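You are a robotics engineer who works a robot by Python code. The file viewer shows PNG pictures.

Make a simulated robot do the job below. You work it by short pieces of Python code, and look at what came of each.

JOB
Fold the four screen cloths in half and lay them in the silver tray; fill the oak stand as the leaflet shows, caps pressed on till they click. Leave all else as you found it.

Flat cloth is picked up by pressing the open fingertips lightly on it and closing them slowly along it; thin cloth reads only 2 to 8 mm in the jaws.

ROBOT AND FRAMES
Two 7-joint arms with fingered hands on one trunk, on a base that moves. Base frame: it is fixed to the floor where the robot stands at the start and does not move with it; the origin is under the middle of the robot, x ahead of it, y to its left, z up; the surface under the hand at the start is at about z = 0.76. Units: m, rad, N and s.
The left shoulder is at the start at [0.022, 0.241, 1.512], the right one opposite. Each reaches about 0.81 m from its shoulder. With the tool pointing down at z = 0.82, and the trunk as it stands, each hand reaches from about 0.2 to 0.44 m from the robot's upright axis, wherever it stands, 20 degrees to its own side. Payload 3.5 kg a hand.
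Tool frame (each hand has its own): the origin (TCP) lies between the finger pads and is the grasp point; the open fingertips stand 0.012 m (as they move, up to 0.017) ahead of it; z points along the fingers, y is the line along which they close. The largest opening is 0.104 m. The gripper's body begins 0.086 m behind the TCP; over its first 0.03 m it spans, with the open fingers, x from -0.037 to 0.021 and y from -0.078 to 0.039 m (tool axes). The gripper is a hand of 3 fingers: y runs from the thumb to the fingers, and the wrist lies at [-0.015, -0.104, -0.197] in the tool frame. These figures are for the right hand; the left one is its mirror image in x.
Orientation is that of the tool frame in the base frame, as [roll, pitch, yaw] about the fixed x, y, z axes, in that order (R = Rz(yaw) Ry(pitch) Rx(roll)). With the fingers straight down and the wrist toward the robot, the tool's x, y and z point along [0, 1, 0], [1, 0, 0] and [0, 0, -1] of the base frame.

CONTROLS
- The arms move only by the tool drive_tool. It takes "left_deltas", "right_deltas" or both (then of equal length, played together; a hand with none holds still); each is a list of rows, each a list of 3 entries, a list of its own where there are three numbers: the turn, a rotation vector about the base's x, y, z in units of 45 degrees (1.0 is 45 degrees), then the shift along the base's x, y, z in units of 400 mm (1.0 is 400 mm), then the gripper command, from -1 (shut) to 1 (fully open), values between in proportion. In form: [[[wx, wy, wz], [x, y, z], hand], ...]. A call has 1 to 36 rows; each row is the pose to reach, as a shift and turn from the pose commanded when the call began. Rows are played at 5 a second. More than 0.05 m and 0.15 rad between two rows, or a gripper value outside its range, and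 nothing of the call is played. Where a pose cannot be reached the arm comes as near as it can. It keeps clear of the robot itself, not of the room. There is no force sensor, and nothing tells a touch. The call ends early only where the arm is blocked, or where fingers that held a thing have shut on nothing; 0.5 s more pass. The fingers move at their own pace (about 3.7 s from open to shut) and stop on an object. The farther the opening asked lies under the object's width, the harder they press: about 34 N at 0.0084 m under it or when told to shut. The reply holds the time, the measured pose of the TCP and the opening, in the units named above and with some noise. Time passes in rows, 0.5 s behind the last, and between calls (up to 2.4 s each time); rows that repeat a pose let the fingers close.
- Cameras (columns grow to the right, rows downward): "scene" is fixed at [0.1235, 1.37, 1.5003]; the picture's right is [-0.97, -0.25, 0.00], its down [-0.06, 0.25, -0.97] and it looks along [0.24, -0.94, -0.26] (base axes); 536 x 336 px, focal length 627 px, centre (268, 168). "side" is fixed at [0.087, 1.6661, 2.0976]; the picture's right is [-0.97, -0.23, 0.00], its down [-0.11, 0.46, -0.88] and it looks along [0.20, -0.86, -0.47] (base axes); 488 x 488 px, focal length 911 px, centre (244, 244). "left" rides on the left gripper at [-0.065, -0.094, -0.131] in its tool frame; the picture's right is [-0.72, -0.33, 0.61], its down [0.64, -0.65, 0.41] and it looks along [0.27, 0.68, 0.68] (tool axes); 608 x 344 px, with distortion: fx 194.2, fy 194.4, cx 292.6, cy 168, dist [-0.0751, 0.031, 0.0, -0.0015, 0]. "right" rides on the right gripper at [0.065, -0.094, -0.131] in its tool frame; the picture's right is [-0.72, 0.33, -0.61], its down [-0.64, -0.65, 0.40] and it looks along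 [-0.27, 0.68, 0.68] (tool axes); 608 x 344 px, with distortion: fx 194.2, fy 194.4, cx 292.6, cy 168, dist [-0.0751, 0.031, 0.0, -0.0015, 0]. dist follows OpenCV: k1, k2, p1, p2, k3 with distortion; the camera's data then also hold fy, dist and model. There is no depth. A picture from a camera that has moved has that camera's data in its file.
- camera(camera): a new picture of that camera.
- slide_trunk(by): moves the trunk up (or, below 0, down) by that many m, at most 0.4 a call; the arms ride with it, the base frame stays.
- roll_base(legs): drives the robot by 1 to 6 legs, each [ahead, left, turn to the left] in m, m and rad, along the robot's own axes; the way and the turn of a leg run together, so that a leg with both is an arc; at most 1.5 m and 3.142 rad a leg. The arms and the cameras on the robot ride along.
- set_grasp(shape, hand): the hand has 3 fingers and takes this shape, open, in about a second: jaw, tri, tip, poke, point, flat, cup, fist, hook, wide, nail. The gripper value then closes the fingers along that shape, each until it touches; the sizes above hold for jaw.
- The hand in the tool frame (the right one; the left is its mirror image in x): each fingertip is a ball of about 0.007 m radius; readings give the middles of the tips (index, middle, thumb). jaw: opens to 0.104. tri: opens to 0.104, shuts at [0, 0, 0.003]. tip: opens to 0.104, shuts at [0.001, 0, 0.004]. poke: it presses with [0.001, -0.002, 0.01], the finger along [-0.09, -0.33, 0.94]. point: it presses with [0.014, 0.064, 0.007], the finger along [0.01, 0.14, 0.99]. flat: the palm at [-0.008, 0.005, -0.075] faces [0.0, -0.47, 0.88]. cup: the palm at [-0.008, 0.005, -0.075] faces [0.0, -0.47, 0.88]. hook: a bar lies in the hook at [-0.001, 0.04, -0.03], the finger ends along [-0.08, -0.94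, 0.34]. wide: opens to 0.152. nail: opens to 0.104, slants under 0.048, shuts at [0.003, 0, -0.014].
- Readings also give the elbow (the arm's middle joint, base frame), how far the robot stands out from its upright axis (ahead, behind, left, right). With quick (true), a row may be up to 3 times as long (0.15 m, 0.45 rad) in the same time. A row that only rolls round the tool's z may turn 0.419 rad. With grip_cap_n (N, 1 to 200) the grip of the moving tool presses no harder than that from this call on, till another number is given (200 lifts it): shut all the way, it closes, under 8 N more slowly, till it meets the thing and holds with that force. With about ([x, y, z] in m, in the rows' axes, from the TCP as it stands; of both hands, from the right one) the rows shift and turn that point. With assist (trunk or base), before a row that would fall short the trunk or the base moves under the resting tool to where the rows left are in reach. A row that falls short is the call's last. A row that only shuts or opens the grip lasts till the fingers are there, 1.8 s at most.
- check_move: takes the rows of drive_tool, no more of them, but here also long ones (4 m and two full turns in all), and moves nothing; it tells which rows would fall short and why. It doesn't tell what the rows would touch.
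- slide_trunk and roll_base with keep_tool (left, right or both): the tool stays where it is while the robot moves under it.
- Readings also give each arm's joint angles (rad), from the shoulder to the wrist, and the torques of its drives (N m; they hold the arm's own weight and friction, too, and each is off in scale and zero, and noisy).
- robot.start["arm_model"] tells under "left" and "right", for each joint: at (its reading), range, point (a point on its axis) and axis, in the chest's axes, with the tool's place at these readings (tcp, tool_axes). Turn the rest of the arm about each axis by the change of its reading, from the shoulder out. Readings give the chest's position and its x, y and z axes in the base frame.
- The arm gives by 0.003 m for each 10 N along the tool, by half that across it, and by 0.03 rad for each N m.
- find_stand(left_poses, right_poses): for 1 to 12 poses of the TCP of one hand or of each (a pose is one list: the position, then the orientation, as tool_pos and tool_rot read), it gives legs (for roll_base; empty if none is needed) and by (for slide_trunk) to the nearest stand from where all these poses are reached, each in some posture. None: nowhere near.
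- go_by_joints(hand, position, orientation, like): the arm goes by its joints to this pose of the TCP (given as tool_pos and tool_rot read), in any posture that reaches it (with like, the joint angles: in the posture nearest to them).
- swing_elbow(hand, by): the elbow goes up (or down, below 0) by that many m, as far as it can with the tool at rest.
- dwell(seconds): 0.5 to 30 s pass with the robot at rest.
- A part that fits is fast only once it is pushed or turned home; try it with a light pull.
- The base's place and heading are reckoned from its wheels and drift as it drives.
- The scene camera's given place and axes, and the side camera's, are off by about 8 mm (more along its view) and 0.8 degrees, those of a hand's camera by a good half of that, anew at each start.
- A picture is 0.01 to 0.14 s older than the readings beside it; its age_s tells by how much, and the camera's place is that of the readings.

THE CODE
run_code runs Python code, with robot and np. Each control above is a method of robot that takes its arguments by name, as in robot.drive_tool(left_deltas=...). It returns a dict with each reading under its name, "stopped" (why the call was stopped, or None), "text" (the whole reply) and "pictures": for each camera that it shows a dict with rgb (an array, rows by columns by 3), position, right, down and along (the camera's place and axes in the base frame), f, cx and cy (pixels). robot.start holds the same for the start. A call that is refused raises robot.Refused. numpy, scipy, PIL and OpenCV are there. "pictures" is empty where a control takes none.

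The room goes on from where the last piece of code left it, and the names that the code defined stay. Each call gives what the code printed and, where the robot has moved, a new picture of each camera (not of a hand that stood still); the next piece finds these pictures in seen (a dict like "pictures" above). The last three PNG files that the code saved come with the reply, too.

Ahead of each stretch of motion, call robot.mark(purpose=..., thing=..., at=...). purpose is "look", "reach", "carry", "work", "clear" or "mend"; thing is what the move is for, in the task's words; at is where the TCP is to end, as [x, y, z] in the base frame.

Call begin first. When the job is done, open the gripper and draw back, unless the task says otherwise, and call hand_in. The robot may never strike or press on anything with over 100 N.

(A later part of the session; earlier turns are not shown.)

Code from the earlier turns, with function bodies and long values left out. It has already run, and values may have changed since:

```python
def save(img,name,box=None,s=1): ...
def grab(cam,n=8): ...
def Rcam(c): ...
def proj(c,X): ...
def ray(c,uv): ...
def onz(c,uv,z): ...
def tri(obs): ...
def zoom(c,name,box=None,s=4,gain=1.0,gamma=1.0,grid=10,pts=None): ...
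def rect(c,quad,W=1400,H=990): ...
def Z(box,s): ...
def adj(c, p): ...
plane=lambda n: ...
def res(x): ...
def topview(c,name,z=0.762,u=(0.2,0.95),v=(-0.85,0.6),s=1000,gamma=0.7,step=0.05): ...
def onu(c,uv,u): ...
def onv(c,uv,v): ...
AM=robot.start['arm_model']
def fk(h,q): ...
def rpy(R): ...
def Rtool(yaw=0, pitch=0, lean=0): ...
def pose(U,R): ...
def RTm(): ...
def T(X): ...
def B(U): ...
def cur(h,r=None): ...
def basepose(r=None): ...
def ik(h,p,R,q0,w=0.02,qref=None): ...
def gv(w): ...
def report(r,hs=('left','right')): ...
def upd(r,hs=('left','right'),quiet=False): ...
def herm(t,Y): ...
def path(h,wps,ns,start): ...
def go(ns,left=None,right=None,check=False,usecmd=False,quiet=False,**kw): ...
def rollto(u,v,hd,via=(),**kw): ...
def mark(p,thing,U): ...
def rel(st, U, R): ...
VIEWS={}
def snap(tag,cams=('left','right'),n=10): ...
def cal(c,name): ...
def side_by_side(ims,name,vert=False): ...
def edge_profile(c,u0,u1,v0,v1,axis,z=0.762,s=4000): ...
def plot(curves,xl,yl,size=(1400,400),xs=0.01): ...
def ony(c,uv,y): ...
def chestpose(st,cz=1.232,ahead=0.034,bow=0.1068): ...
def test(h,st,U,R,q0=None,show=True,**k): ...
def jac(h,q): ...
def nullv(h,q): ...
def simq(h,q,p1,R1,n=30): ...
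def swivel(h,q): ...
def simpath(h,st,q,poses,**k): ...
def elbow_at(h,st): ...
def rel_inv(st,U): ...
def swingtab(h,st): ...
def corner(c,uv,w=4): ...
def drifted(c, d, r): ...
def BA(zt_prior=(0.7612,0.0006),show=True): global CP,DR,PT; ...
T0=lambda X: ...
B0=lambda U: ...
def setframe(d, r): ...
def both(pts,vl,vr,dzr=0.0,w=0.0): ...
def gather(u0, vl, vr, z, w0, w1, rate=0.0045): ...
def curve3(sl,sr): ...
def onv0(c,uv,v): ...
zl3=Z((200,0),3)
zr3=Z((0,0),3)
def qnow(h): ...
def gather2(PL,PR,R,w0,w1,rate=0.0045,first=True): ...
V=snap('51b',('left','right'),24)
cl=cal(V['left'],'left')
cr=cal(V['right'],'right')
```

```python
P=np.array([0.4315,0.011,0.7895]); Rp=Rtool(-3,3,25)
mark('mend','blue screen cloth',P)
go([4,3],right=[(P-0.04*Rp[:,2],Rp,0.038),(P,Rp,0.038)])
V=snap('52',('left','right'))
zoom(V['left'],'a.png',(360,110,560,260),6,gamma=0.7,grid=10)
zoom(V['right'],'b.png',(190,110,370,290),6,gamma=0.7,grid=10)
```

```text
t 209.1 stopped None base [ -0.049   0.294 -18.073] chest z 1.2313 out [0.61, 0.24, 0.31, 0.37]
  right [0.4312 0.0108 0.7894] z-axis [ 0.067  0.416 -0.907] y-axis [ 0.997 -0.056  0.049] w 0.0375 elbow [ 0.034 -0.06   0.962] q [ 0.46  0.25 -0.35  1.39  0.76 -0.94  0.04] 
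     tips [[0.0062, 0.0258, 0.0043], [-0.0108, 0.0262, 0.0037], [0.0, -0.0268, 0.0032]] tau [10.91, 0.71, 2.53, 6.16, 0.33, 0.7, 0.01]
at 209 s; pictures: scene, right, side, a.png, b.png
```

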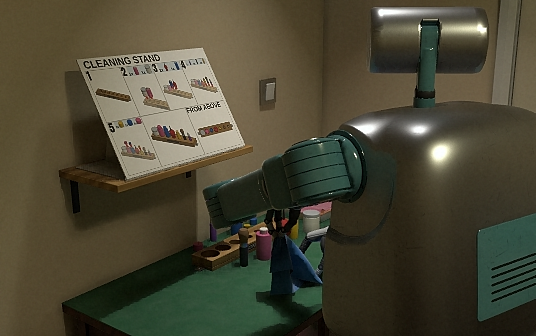

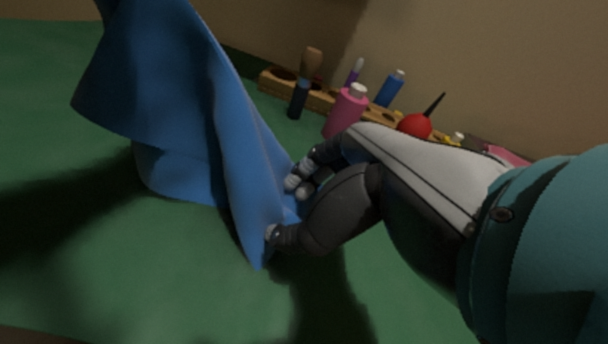

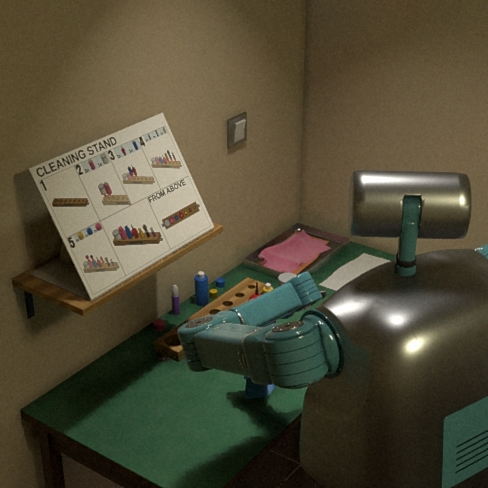

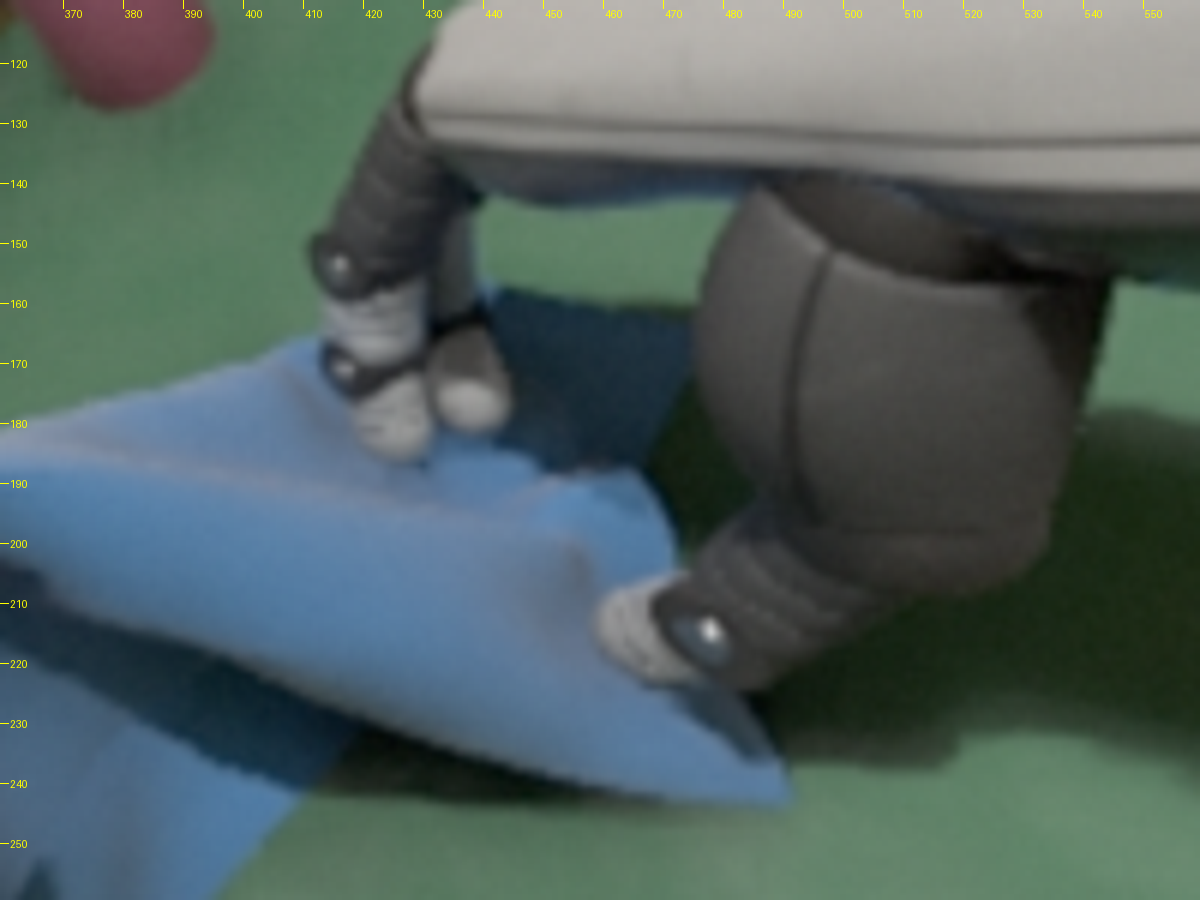

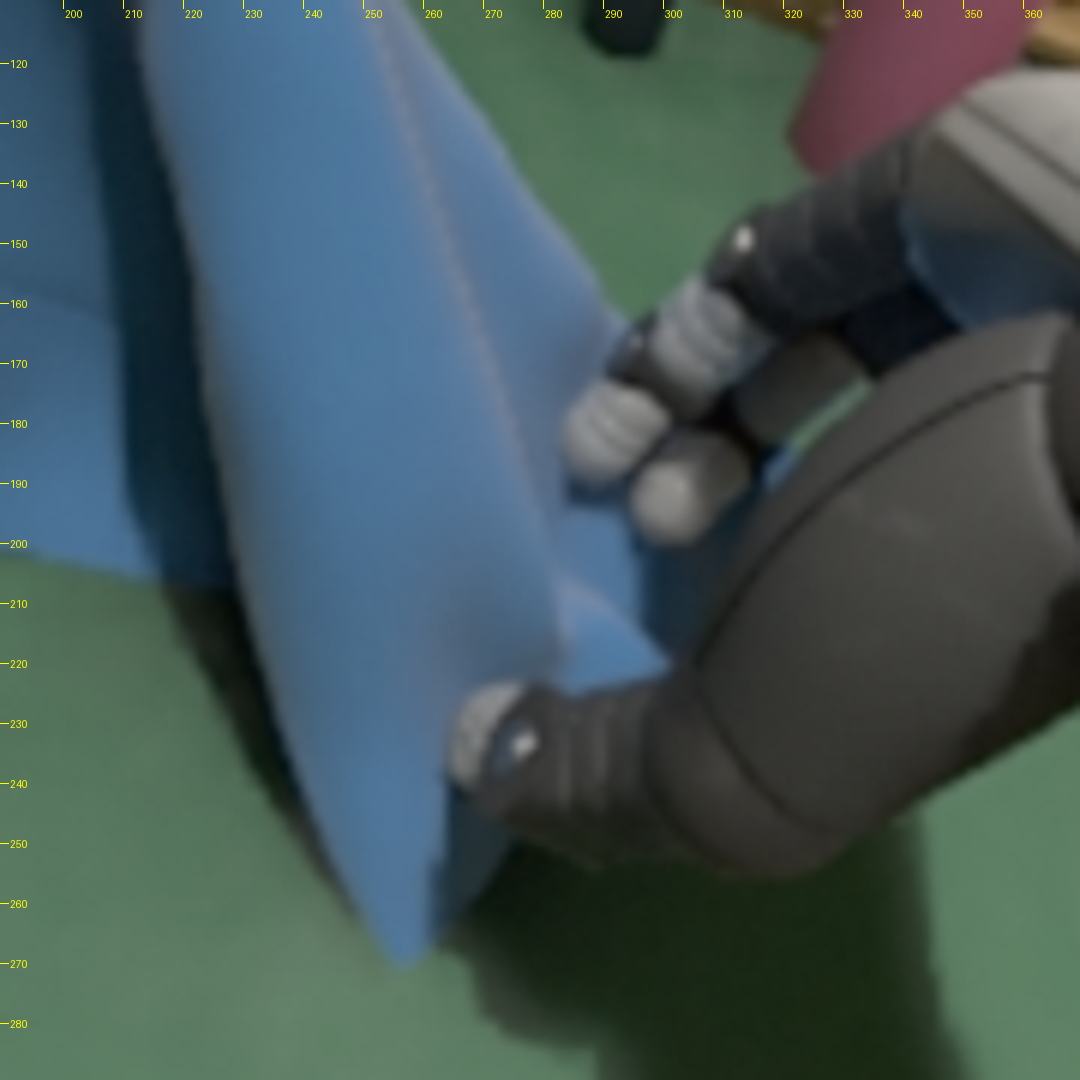

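```python
P2=np.array([0.431,0.016,0.7845])
go([2,6,2],right=[(P2,Rp,0.034),(P2,Rp,0.0),(P2,Rp,0.0)])
V=snap('53',('left','right'))
zoom(V['left'],'a.png',(360,110,560,260),6,gamma=0.7,grid=10)
zoom(V['right'],'b.png',(190,110,370,290),6,gamma=0.7,grid=10)
```

```text
t 211.9 stopped None base [ -0.049   0.294 -18.073] chest z 1.2313 out [0.59, 0.24, 0.31, 0.37]
  right [0.4314 0.016  0.7847] z-axis [ 0.07   0.421 -0.904] y-axis [ 0.997 -0.046  0.056] w 0.0037 elbow [ 0.034 -0.058  0.961] q [ 0.46  0.24 -0.36  1.37  0.77 -0.92  0.02] 
     tips [[0.0055, 0.0093, 0.0043], [-0.0105, 0.0063, 0.0018], [0.0019, -0.0021, -0.0001]] tau [10.77, 0.55, 2.57, 5.91, 0.37, 0.61, 0.05]
at 212 s; pictures: scene, right, side, a.png, b.png
```

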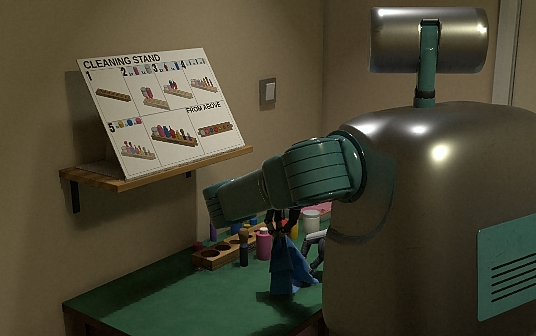

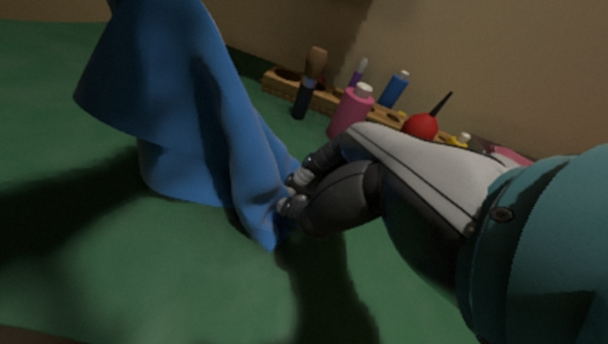

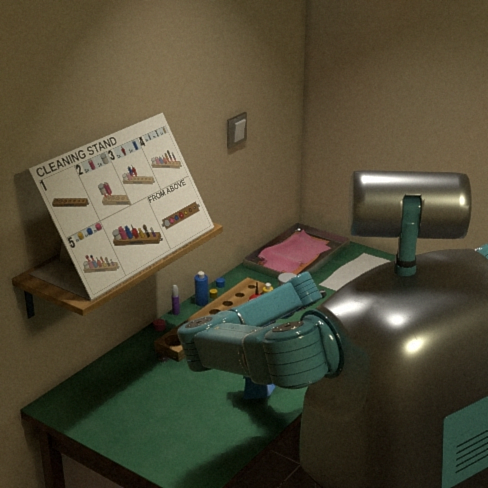

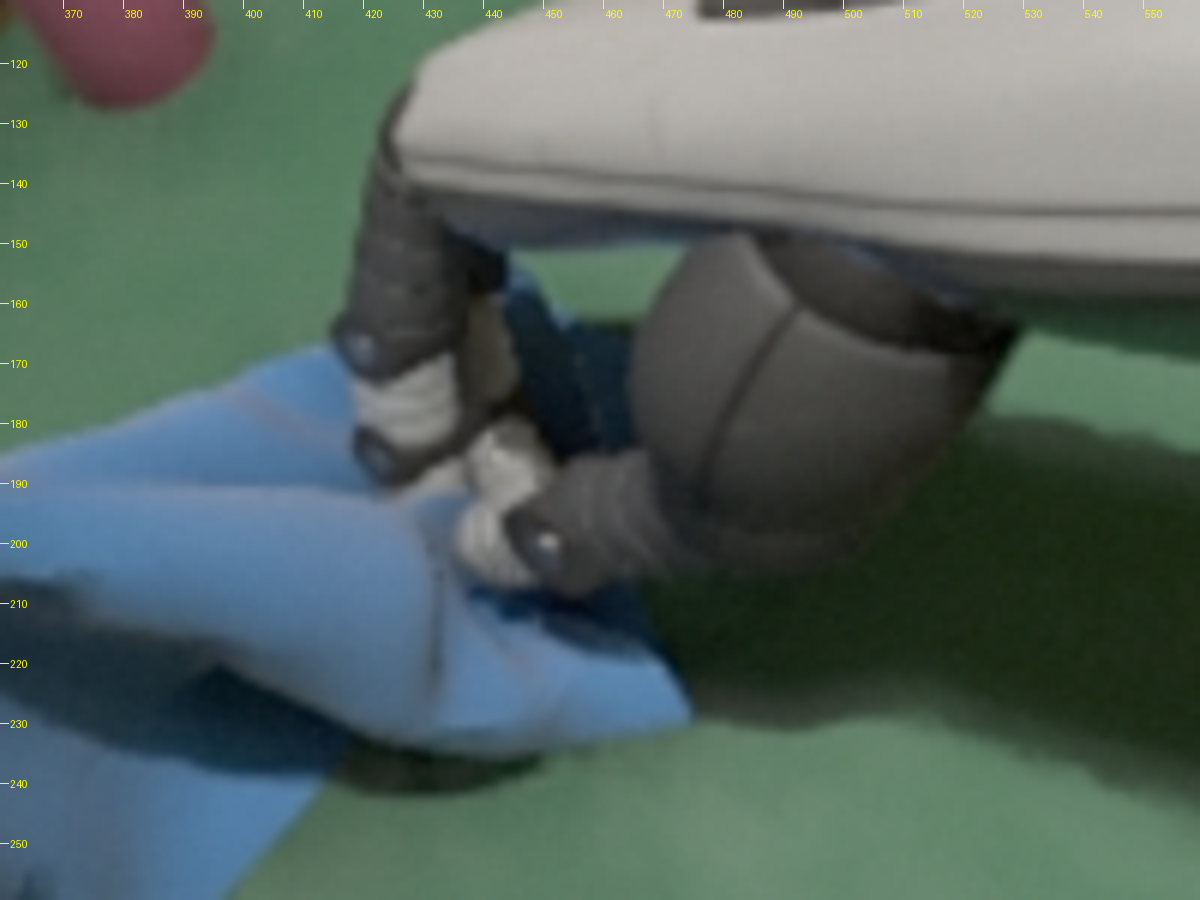

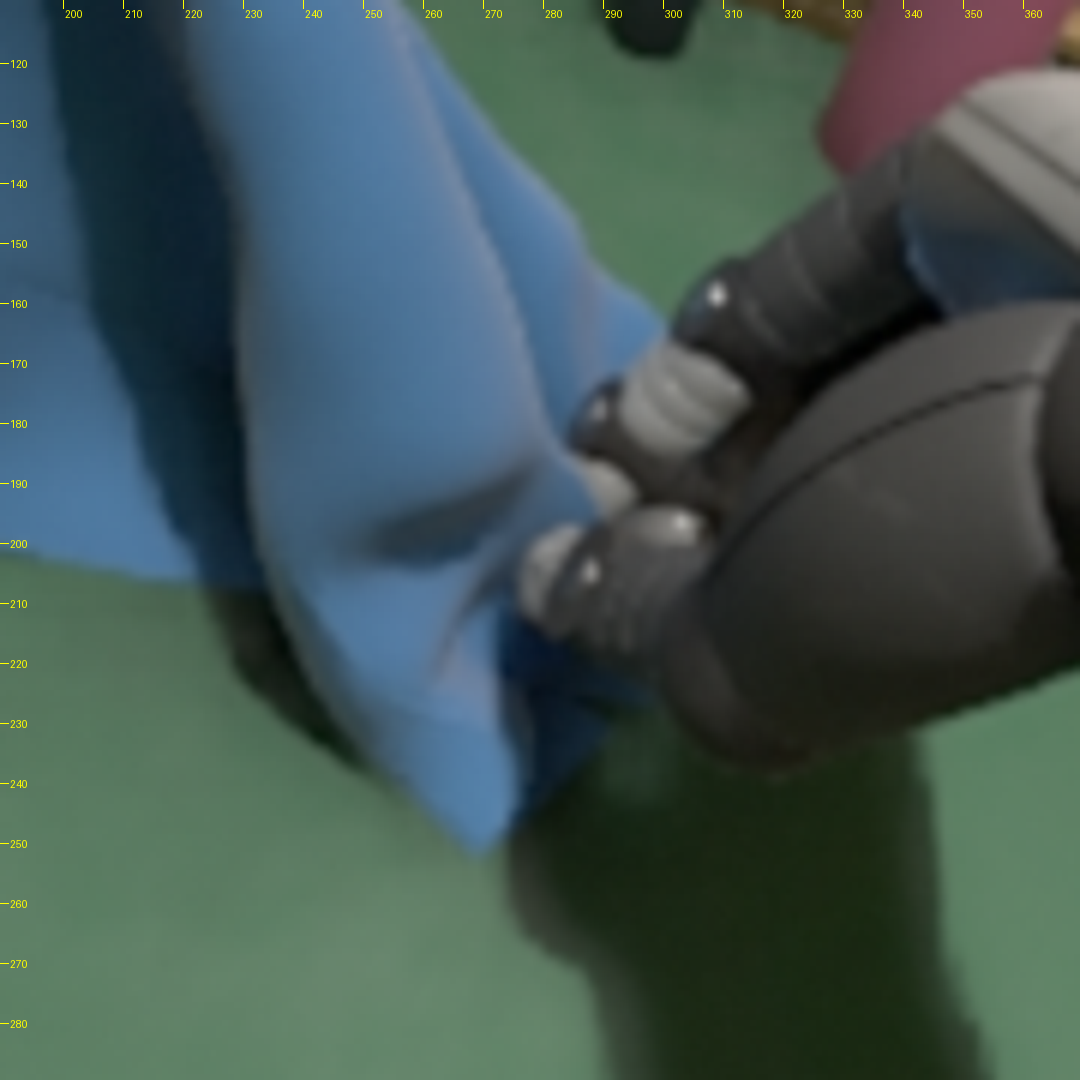

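```python
print([np.round(AM['left']['range'][i],2) for i in range(7)]); print([np.round(AM['right']['range'][i],2) for i in range(7)])
for st in [(-0.17,0.29,-18),(-0.22,0.27,-18)]:
    print(st)
    b=basepose()
    for h,v in (('left',0.135),('right',-0.055)):
        o,Rb=chestpose(st); q=qnow(h)
        simpath(h,st,q,[([0.29,v,0.97],Rtool(0,15)),([0.34,v,0.89],Rtool(0,20)),([0.42,v,0.82],Rtool(0,30)),([0.30,v,0.83],Rtool(0,45)),([0.31,v,0.755],Rtool(0,48)),([0.31,v,0.9],Rtool(0,42)),([0.27,v,1.03],Rtool(0,35))])
```

```text
[array([-1.15,  2.97]), array([-0.4 ,  2.57]), array([-2.57,  2.57]), array([0.03, 2.51]), array([-2.86,  2.86]), array([-2.01,  2.01]), array([-3.,  3.])]
[array([-1.15,  2.97]), array([-0.4 ,  2.57]), array([-2.57,  2.57]), array([0.03, 2.51]), array([-2.86,  2.86]), array([-2.01,  2.01]), array([-3.,  3.])]
(-0.17, 0.29, -18)
  left [0.29  0.135 0.97 ] q [ 1.29  0.1  -1.52  1.79  0.31 -1.95  1.75] elbow [0.224 0.416 1.118] wrist [0.14 0.15 1.13] sw 77
  left [0.34  0.135 0.89 ] q [ 1.21  0.11 -1.66  1.54  0.14 -1.69  1.82] elbow [0.213 0.422 1.091] wrist [0.17 0.15 1.04] sw 81
  left [0.42  0.135 0.82 ] q [ 1.12 -0.01 -1.78  1.03 -0.07 -1.35  1.95] elbow [0.187 0.395 1.066] wrist [0.23 0.15 0.94] sw 87
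  left [0.3   0.135 0.83 ] q [ 0.99 -0.08 -1.96  1.26 -0.34 -1.83  2.08] elbow [0.152 0.386 1.031] wrist [0.09 0.15 0.9 ] sw 84
  left [0.31  0.135 0.755] q [ 0.8  -0.25 -2.04  0.69 -0.41 -1.59  2.28] elbow [0.088 0.354 1.001] wrist [0.09 0.15 0.81] sw 85
  left [0.31  0.135 0.9  ] q [ 1.13  0.01 -1.86  1.54 -0.24 -1.92  1.94] elbow [0.189 0.4   1.066] wrist [0.1  0.15 0.98] sw 84
  left [0.27  0.135 1.03 ] q [ 1.31  0.01 -1.61  1.91 -0.03 -2.2   1.71] elbow [0.215 0.39  1.12 ] wrist [0.07 0.15 1.13] sw 80
  right [ 0.29  -0.055  0.97 ] q [ 0.53  0.44 -0.32  1.99  0.46 -1.31  0.21] elbow [-0.098 -0.113  0.989] wrist [ 0.14 -0.07  1.13] sw 31
  right [ 0.34  -0.055  0.89 ] q [ 0.49  0.35 -0.38  1.68  0.37 -0.91  0.12] elbow [-0.097 -0.085  0.973] wrist [ 0.17 -0.07  1.04] sw 29
  right [ 0.42  -0.055  0.82 ] q [ 0.64  0.21 -0.48  1.08  0.43 -0.33 -0.02] elbow [-0.045 -0.057  0.986] wrist [ 0.23 -0.07  0.94] sw 29
  right [ 0.3   -0.055  0.83 ] q [ 0.14  0.36 -0.33  1.57  0.36 -0.06 -0.01] elbow [-0.188 -0.06   0.946] wrist [ 0.09 -0.07  0.9 ] sw 30
  right [ 0.31  -0.055  0.755] q [ 0.27  0.32 -0.49  1.12  0.35  0.33  0.04] elbow [-0.149 -0.056  0.947] wrist [ 0.09 -0.07  0.81] sw 36
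  right [ 0.31  -0.055  0.9  ] q [ 0.18  0.35 -0.25  1.81  0.34 -0.4   0.02] elbow [-0.178 -0.062  0.947] wrist [ 0.1  -0.07  0.98] sw 26
  right [ 0.27  -0.055  1.03 ] q [ 0.31  0.43 -0.15  2.24  0.4  -1.05  0.17] elbow [-0.152 -0.098  0.966] wrist [ 0.07 -0.07  1.13] sw 27
(-0.22, 0.27, -18)
  left [0.29  0.135 0.97 ] q [ 1.32  0.2  -1.49  1.75  0.32 -1.82  1.69] elbow [0.185 0.426 1.126] wrist [0.14 0.15 1.13] sw 79
  left [0.34  0.135 0.89 ] q [ 1.22  0.18 -1.62  1.48  0.14 -1.55  1.75] elbow [0.171 0.424 1.097] wrist [0.17 0.15 1.04] sw 82
  left [0.42  0.135 0.82 ] q [ 1.13  0.02 -1.72  0.89 -0.09 -1.18  1.91] elbow [0.142 0.381 1.069] wrist [0.23 0.15 0.94] sw 87
  left [0.3   0.135 0.83 ] q [ 1.    0.02 -1.89  1.25 -0.38 -1.71  2.06] elbow [0.118 0.391 1.034] wrist [0.09 0.15 0.9 ] sw 85
  left [0.31  0.135 0.755] q [ 0.83 -0.18 -1.96  0.65 -0.46 -1.47  2.29] elbow [0.056 0.348 1.004] wrist [0.09 0.15 0.81] sw 86
  left [0.31  0.135 0.9  ] q [ 1.14  0.12 -1.8   1.52 -0.27 -1.79  1.91] elbow [0.152 0.409 1.069] wrist [0.1  0.15 0.98] sw 84
  left [0.27  0.135 1.03 ] q [ 1.32  0.14 -1.57  1.9  -0.03 -2.06  1.67] elbow [0.179 0.408 1.123] wrist [0.07 0.15 1.13] sw 80
  right [ 0.29  -0.055  0.97 ] q [ 0.66  0.33 -0.4   1.81  0.39 -1.27  0.2 ] elbow [-0.103 -0.111  0.998] wrist [ 0.14 -0.07  1.13] sw 28
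  right [ 0.34  -0.055  0.89 ] q [ 0.63  0.24 -0.44  1.47  0.32 -0.86  0.13] elbow [-0.1   -0.086  0.987] wrist [ 0.17 -0.07  1.04] sw 27
  right [ 0.42  -0.055  0.82 ] q [ 0.85  0.09 -0.6   0.7   0.51 -0.18 -0.04] elbow [-0.035 -0.055  1.025] wrist [ 0.23 -0.07  0.94] sw 32
  right [ 0.3   -0.055  0.83 ] q [ 0.28  0.25 -0.37  1.41  0.32 -0.06 -0.02] elbow [-0.189 -0.061  0.944] wrist [ 0.09 -0.07  0.9 ] sw 24
  right [ 0.31  -0.055  0.755] q [ 0.43  0.2  -0.53  0.9   0.32  0.36  0.04] elbow [-0.145 -0.056  0.955] wrist [ 0.09 -0.07  0.81] sw 31
  right [ 0.31  -0.055  0.9  ] q [ 0.32  0.23 -0.3   1.65  0.29 -0.4  -0.01] elbow [-0.178 -0.061  0.947] wrist [ 0.1  -0.07  0.98] sw 20
  right [ 0.27  -0.055  1.03 ] q [ 0.44  0.28 -0.22  2.08  0.31 -1.06  0.11] elbow [-0.152 -0.086  0.963] wrist [ 0.07 -0.07  1.13] sw 20
at 212 s; pictures: none, as the robot has not moved
```

```python
mark('mend','blue screen cloth',[0.43,-0.045,0.975])
r=go([4,4,3],left=[([0.438,0.130,0.935],Rtool(0,8),0.0),([0.434,0.136,0.962],Rtool(0,8),0.0),([0.43,0.138,0.975],Rtool(0,8),0.0)],
  right=[([0.431,-0.022,0.855],Rtool(-2,5,15),0.0),([0.43,-0.039,0.942],Rtool(0,7,4),0.0),([0.43,-0.039,0.975],Rtool(0,8,0),0.0)])
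V=snap('54',('left','right','scene'))
zoom(V['left'],'a.png',(200,0,608,344),3,gamma=0.6,grid=20)
zoom(V['right'],'b.png',(0,0,408,344),3,gamma=0.6,grid=20)
zoom(V['scene'],'c.png',(240,180,350,310),8,gamma=0.6,grid=10)
```

```text
t 214.6 stopped None base [ -0.049   0.294 -18.073] chest z 1.2327 out [0.6, 0.24, 0.31, 0.41]
  left [0.4304 0.1382 0.975 ] z-axis [ 0.136  0.002 -0.991] y-axis [ 0.991 -0.001  0.136] w 0.0022 elbow [0.36  0.425 1.125] q [ 1.31  0.15 -1.43  1.76  0.44 -1.89  1.69] 
     tips [[-0.0067, 0.0048, 0.0035], [0.0109, 0.0086, 0.0025], [0.0023, 0.0021, -0.0007]] tau [16.6, -0.91, 6.84, 1.76, -0.69, -0.15, -0.05]
  right [ 0.43   -0.0391  0.9749] z-axis [ 0.136  0.001 -0.991] y-axis [ 0.991 -0.008  0.136] w 0.0 elbow [ 0.07  -0.109  1.007] q [ 0.68  0.38 -0.42  1.89  0.46 -1.46  0.26] 
     tips [[0.0069, 0.0103, 0.0049], [-0.0127, 0.0, 0.0002], [0.0025, 0.0013, -0.0005]] tau [12.62, 1.03, 4.31, 4.27, -0.19, 0.72, 0.04]
at 215 s; pictures: scene, right, left, side, a.png, b.png, c.png
```

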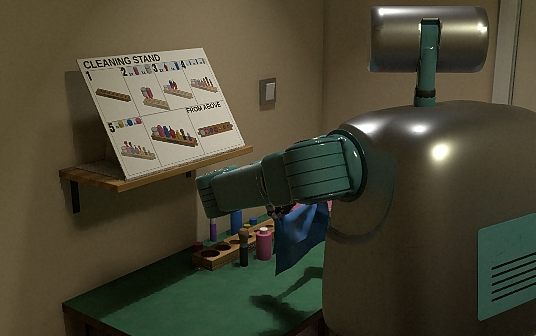

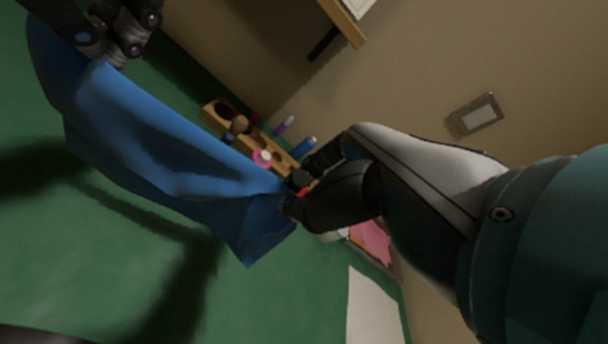

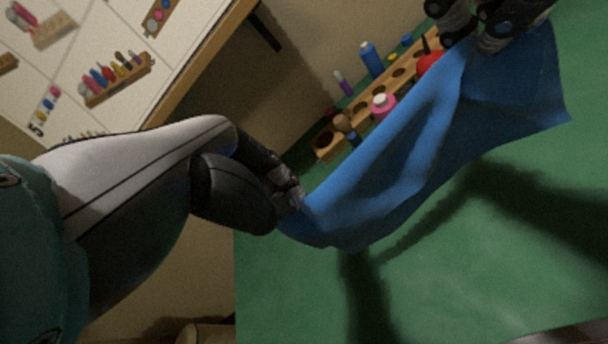

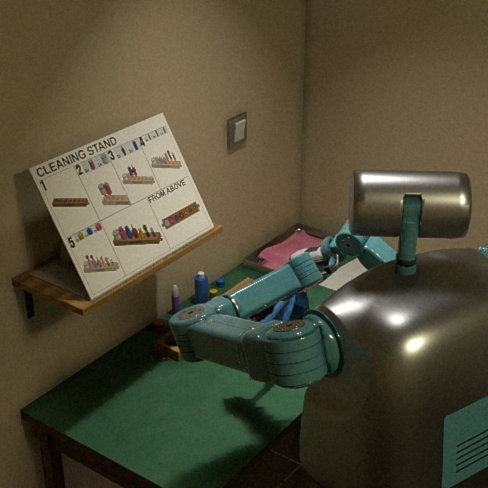

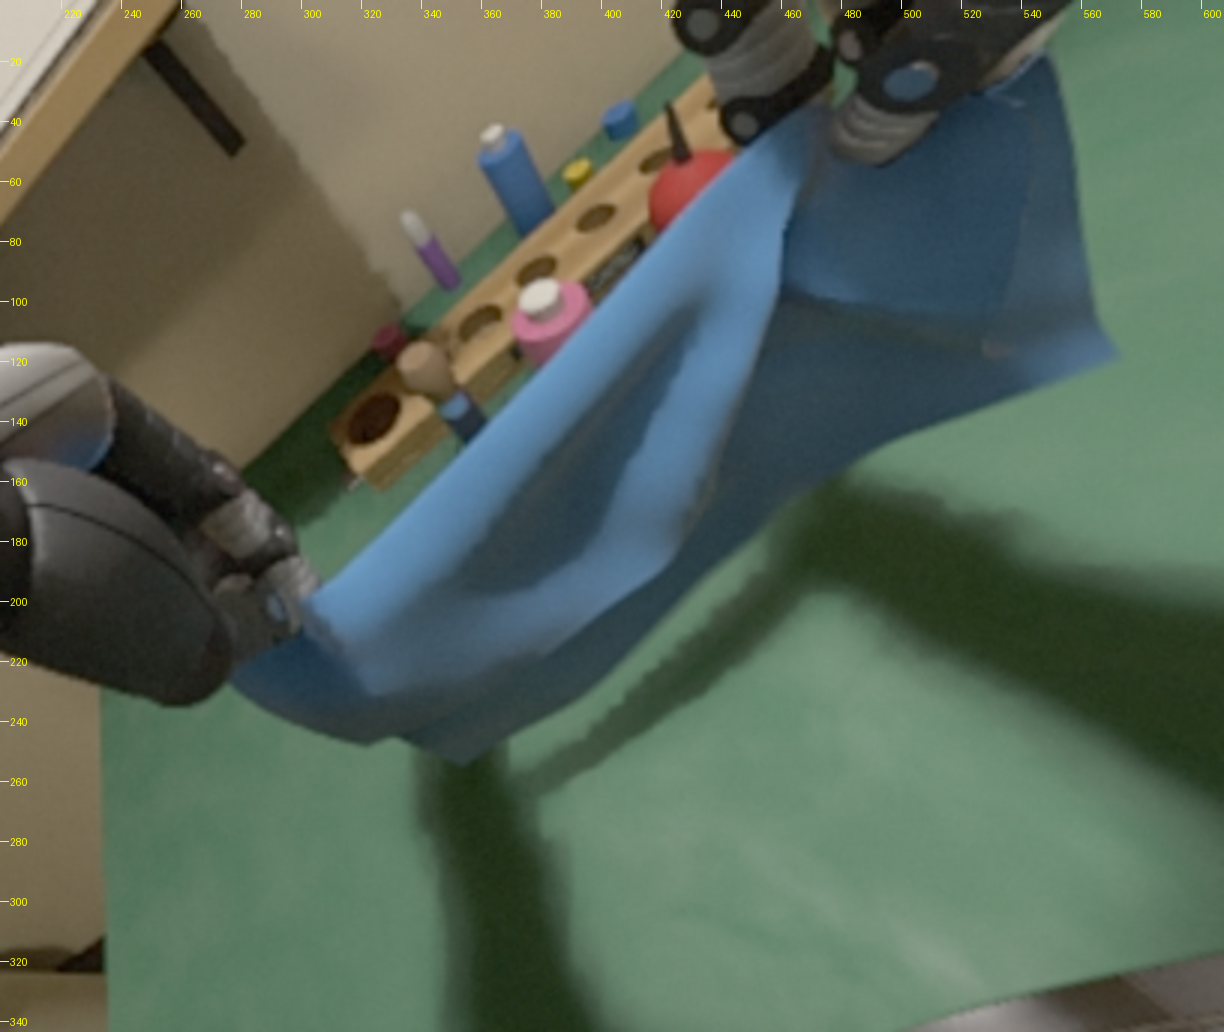

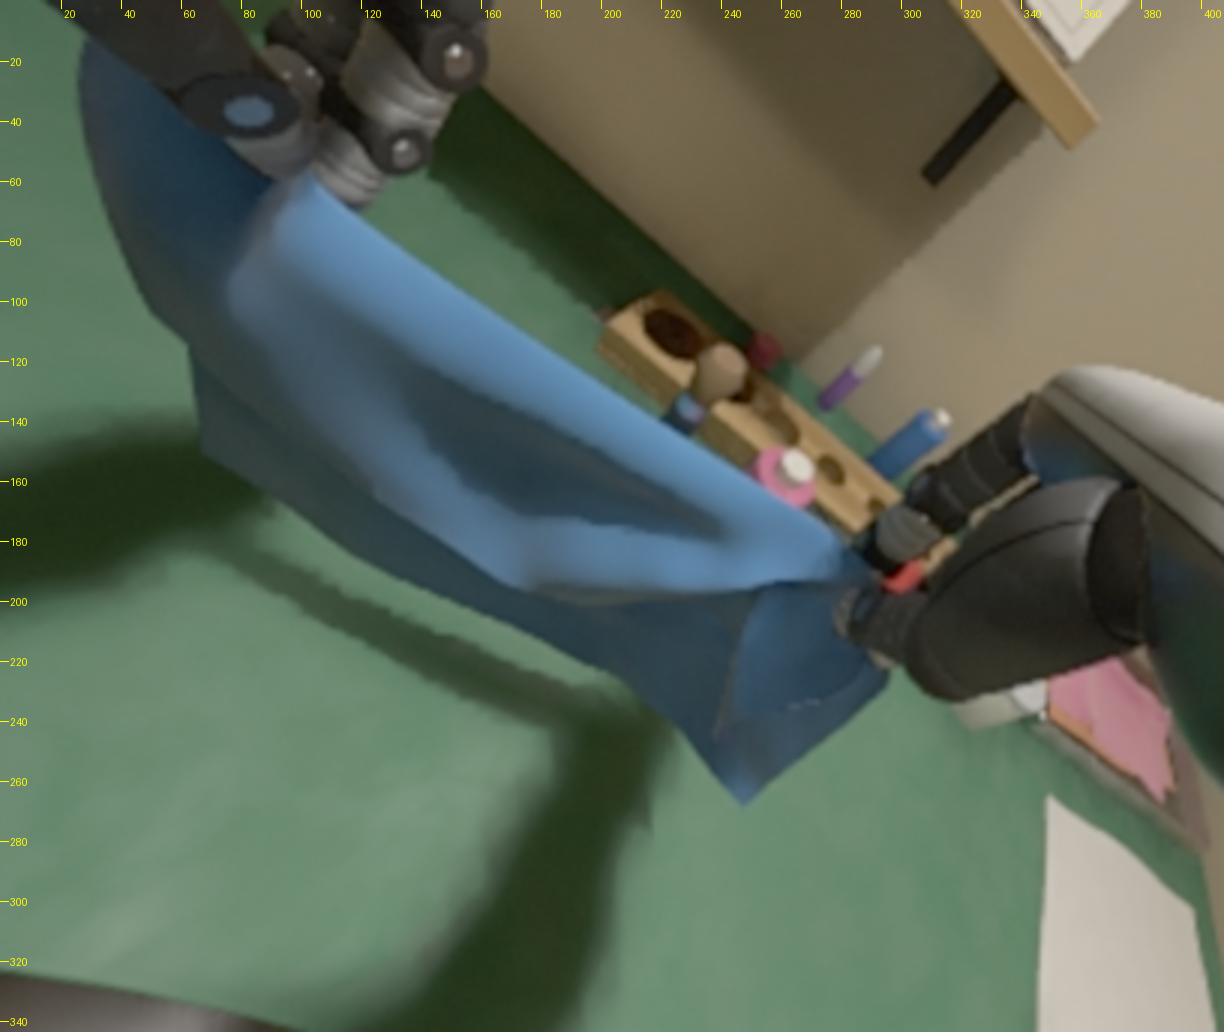

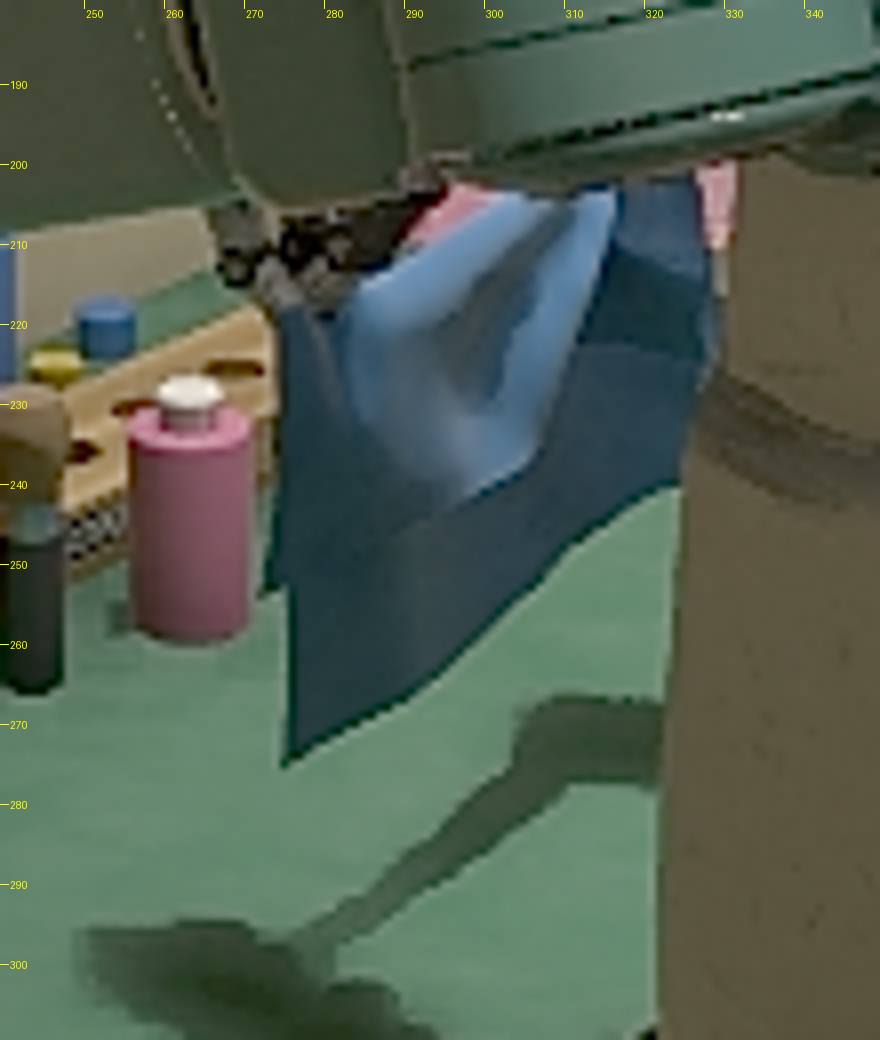

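```python
cl=cal(V['left'],'left'); cr=cal(V['right'],'right')
for n,a,b in [('NL',(368,746),(155,315)),('FL',(462,767),(203,455)),('NR',(990,352),(718,738)),('FR',(1120,355),(743,803))]:
    X,e=tri([(cl,zl3(*a)),(cr,zr3(*b))]); print(n,T(X).round(4),e)
V50=VIEWS['50']; c1=cal(V50['left'],'left'); c2=cal(V50['right'],'right')
side_by_side([topview(c1,None,z=0.760,u=(0.28,0.42),v=(-0.12,0.2),s=2000,gamma=0.7,step=0.02),topview(c2,None,z=0.760,u=(0.28,0.42),v=(-0.12,0.2),s=2000,gamma=0.7,step=0.02)],'a.png')
zoom(VIEWS['43b']['scene'],'b.png',(250,240,420,336),6,gamma=0.5)
```

```text
NL [0.4298 0.1685 0.8872] [array([0.1, 0.2]), array([ 0.3, -0.1])]
FL [0.4299 0.1588 0.8231] [array([0.2, 0.2]), array([ 0.4, -0.2])]
NR [ 0.4034 -0.0372  0.9178] [array([0.9, 0.5]), array([ 0.3, -0.5])]
FR [ 0.4086 -0.0748  0.871 ] [array([-0.2, -0.1]), array([-0.1,  0.1])]
at 215 s; pictures: a.png, b.png
```

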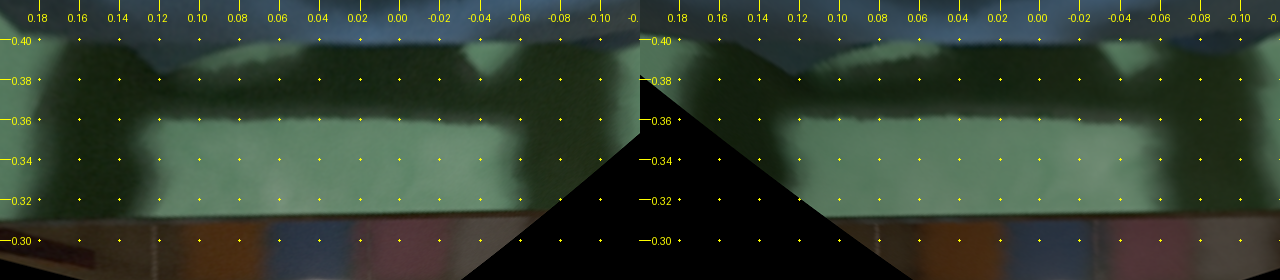

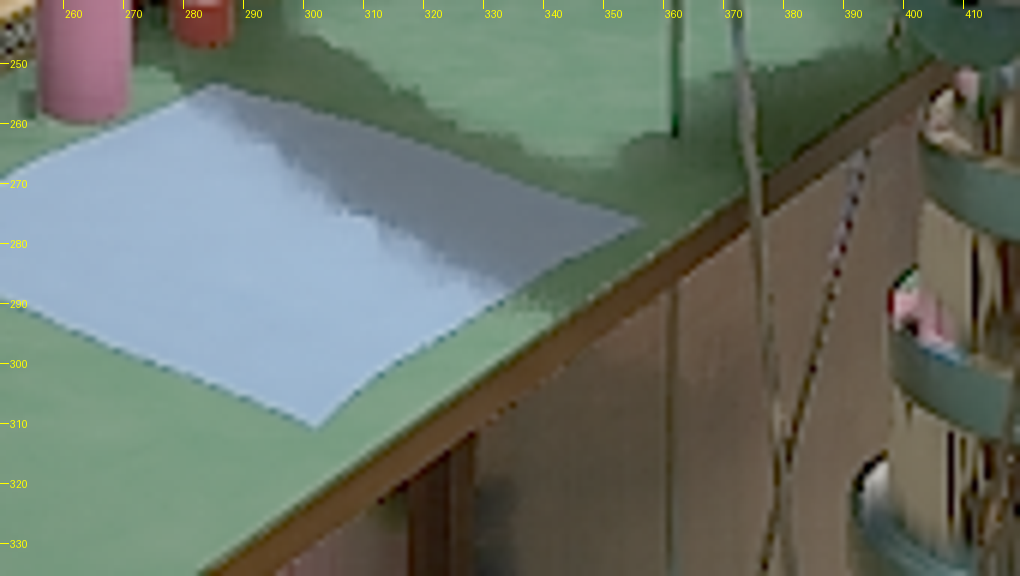

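```python
mark('mend','blue screen cloth',[0.37,-0.036,0.80])
rollto(-0.19,0.285,-18)
b=basepose(); print(b)
ul,vl,_=cur('left')[0]; ur,vr,_=cur('right')[0]
vl=0.134; vr=-0.038
L=[([0.288,vl,0.925],Rtool(0,12),0.0),([0.295,vl,0.872],Rtool(0,16),0.0),([0.345,vl,0.842],Rtool(0,22),0.0),([0.398,vl,0.803],Rtool(0,28),0.0)]
R=[([0.288,vr,0.895],Rtool(0,12),0.0),([0.295,vr,0.835],Rtool(0,16),0.0),([0.328,vr,0.818],Rtool(0,22),0.0),([0.358,vr,0.798],Rtool(0,28),0.0)]
r=go([3,3,3,3],left=L,right=R)
V=snap('55',('left','right','scene'))
zoom(V['left'],'a.png',(200,0,608,344),3,gamma=0.6,grid=20)
zoom(V['right'],'b.png',(0,0,408,344),3,gamma=0.6,grid=20)
zoom(V['scene'],'c.png',(260,230,390,336),8,gamma=0.6,grid=10)
```

```text
t 216.9 stopped None base [ -0.188   0.283 -18.302] chest z 1.2327 out [0.6, 0.24, 0.31, 0.41]
  left [0.2925 0.1309 0.975 ] z-axis [ 0.134  0.002 -0.991] y-axis [0.991 0.002 0.134] w 0.0022 elbow [0.22  0.418 1.125] q [ 1.31  0.15 -1.43  1.76  0.44 -1.9   1.69] 
     tips [[-0.0067, 0.0048, 0.0035], [0.0109, 0.0086, 0.0025], [0.0023, 0.0021, -0.0007]] tau [16.01, -0.55, 6.83, 2.15, -0.72, -0.1, -0.03]
  right [ 0.2922 -0.0464  0.9747] z-axis [ 0.136  0.002 -0.991] y-axis [ 0.991 -0.005  0.136] w 0.0 elbow [-0.068 -0.118  1.007] q [ 0.68  0.38 -0.42  1.9   0.46 -1.46  0.26] 
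     tips [[0.0069, 0.0103, 0.0049], [-0.0127, 0.0, 0.0002], [0.0025, 0.0013, -0.0005]] tau [12.29, 1.23, 4.29, 4.35, -0.23, 0.67, 0.09]
[ -0.18809269   0.28296158 -18.30245873]
t 220.0 stopped None base [ -0.189   0.283 -18.302] chest z 1.233 out [0.64, 0.24, 0.3, 0.37]
  left [0.3975 0.1346 0.8027] z-axis [ 0.468  0.002 -0.884] y-axis [ 0.884 -0.001  0.468] w 0.0019 elbow [0.175 0.395 1.058] q [ 1.09  0.03 -1.77  1.07 -0.08 -1.35  1.95] 
     tips [[-0.0067, 0.0048, 0.0035], [0.0111, 0.0079, 0.0024], [0.0022, 0.0007, -0.0008]] tau [16.52, -1.17, 5.03, 2.19, -0.95, -0.28, 0.06]
  right [ 0.3579 -0.0379  0.7983] z-axis [ 0.471  0.    -0.882] y-axis [0.882 0.001 0.471] w 0.0 elbow [-0.105 -0.061  0.961] q [ 0.45  0.24 -0.48  1.31  0.21 -0.4   0.17] 
     tips [[0.0075, 0.0115, 0.0049], [-0.0092, -0.0057, -0.0032], [0.0029, 0.0008, 0.0003]] tau [10.48, 0.19, 3.0, 6.27, -0.06, 0.81, 0.11]
at 221 s; pictures: scene, right, left, side, a.png, b.png, c.png
```

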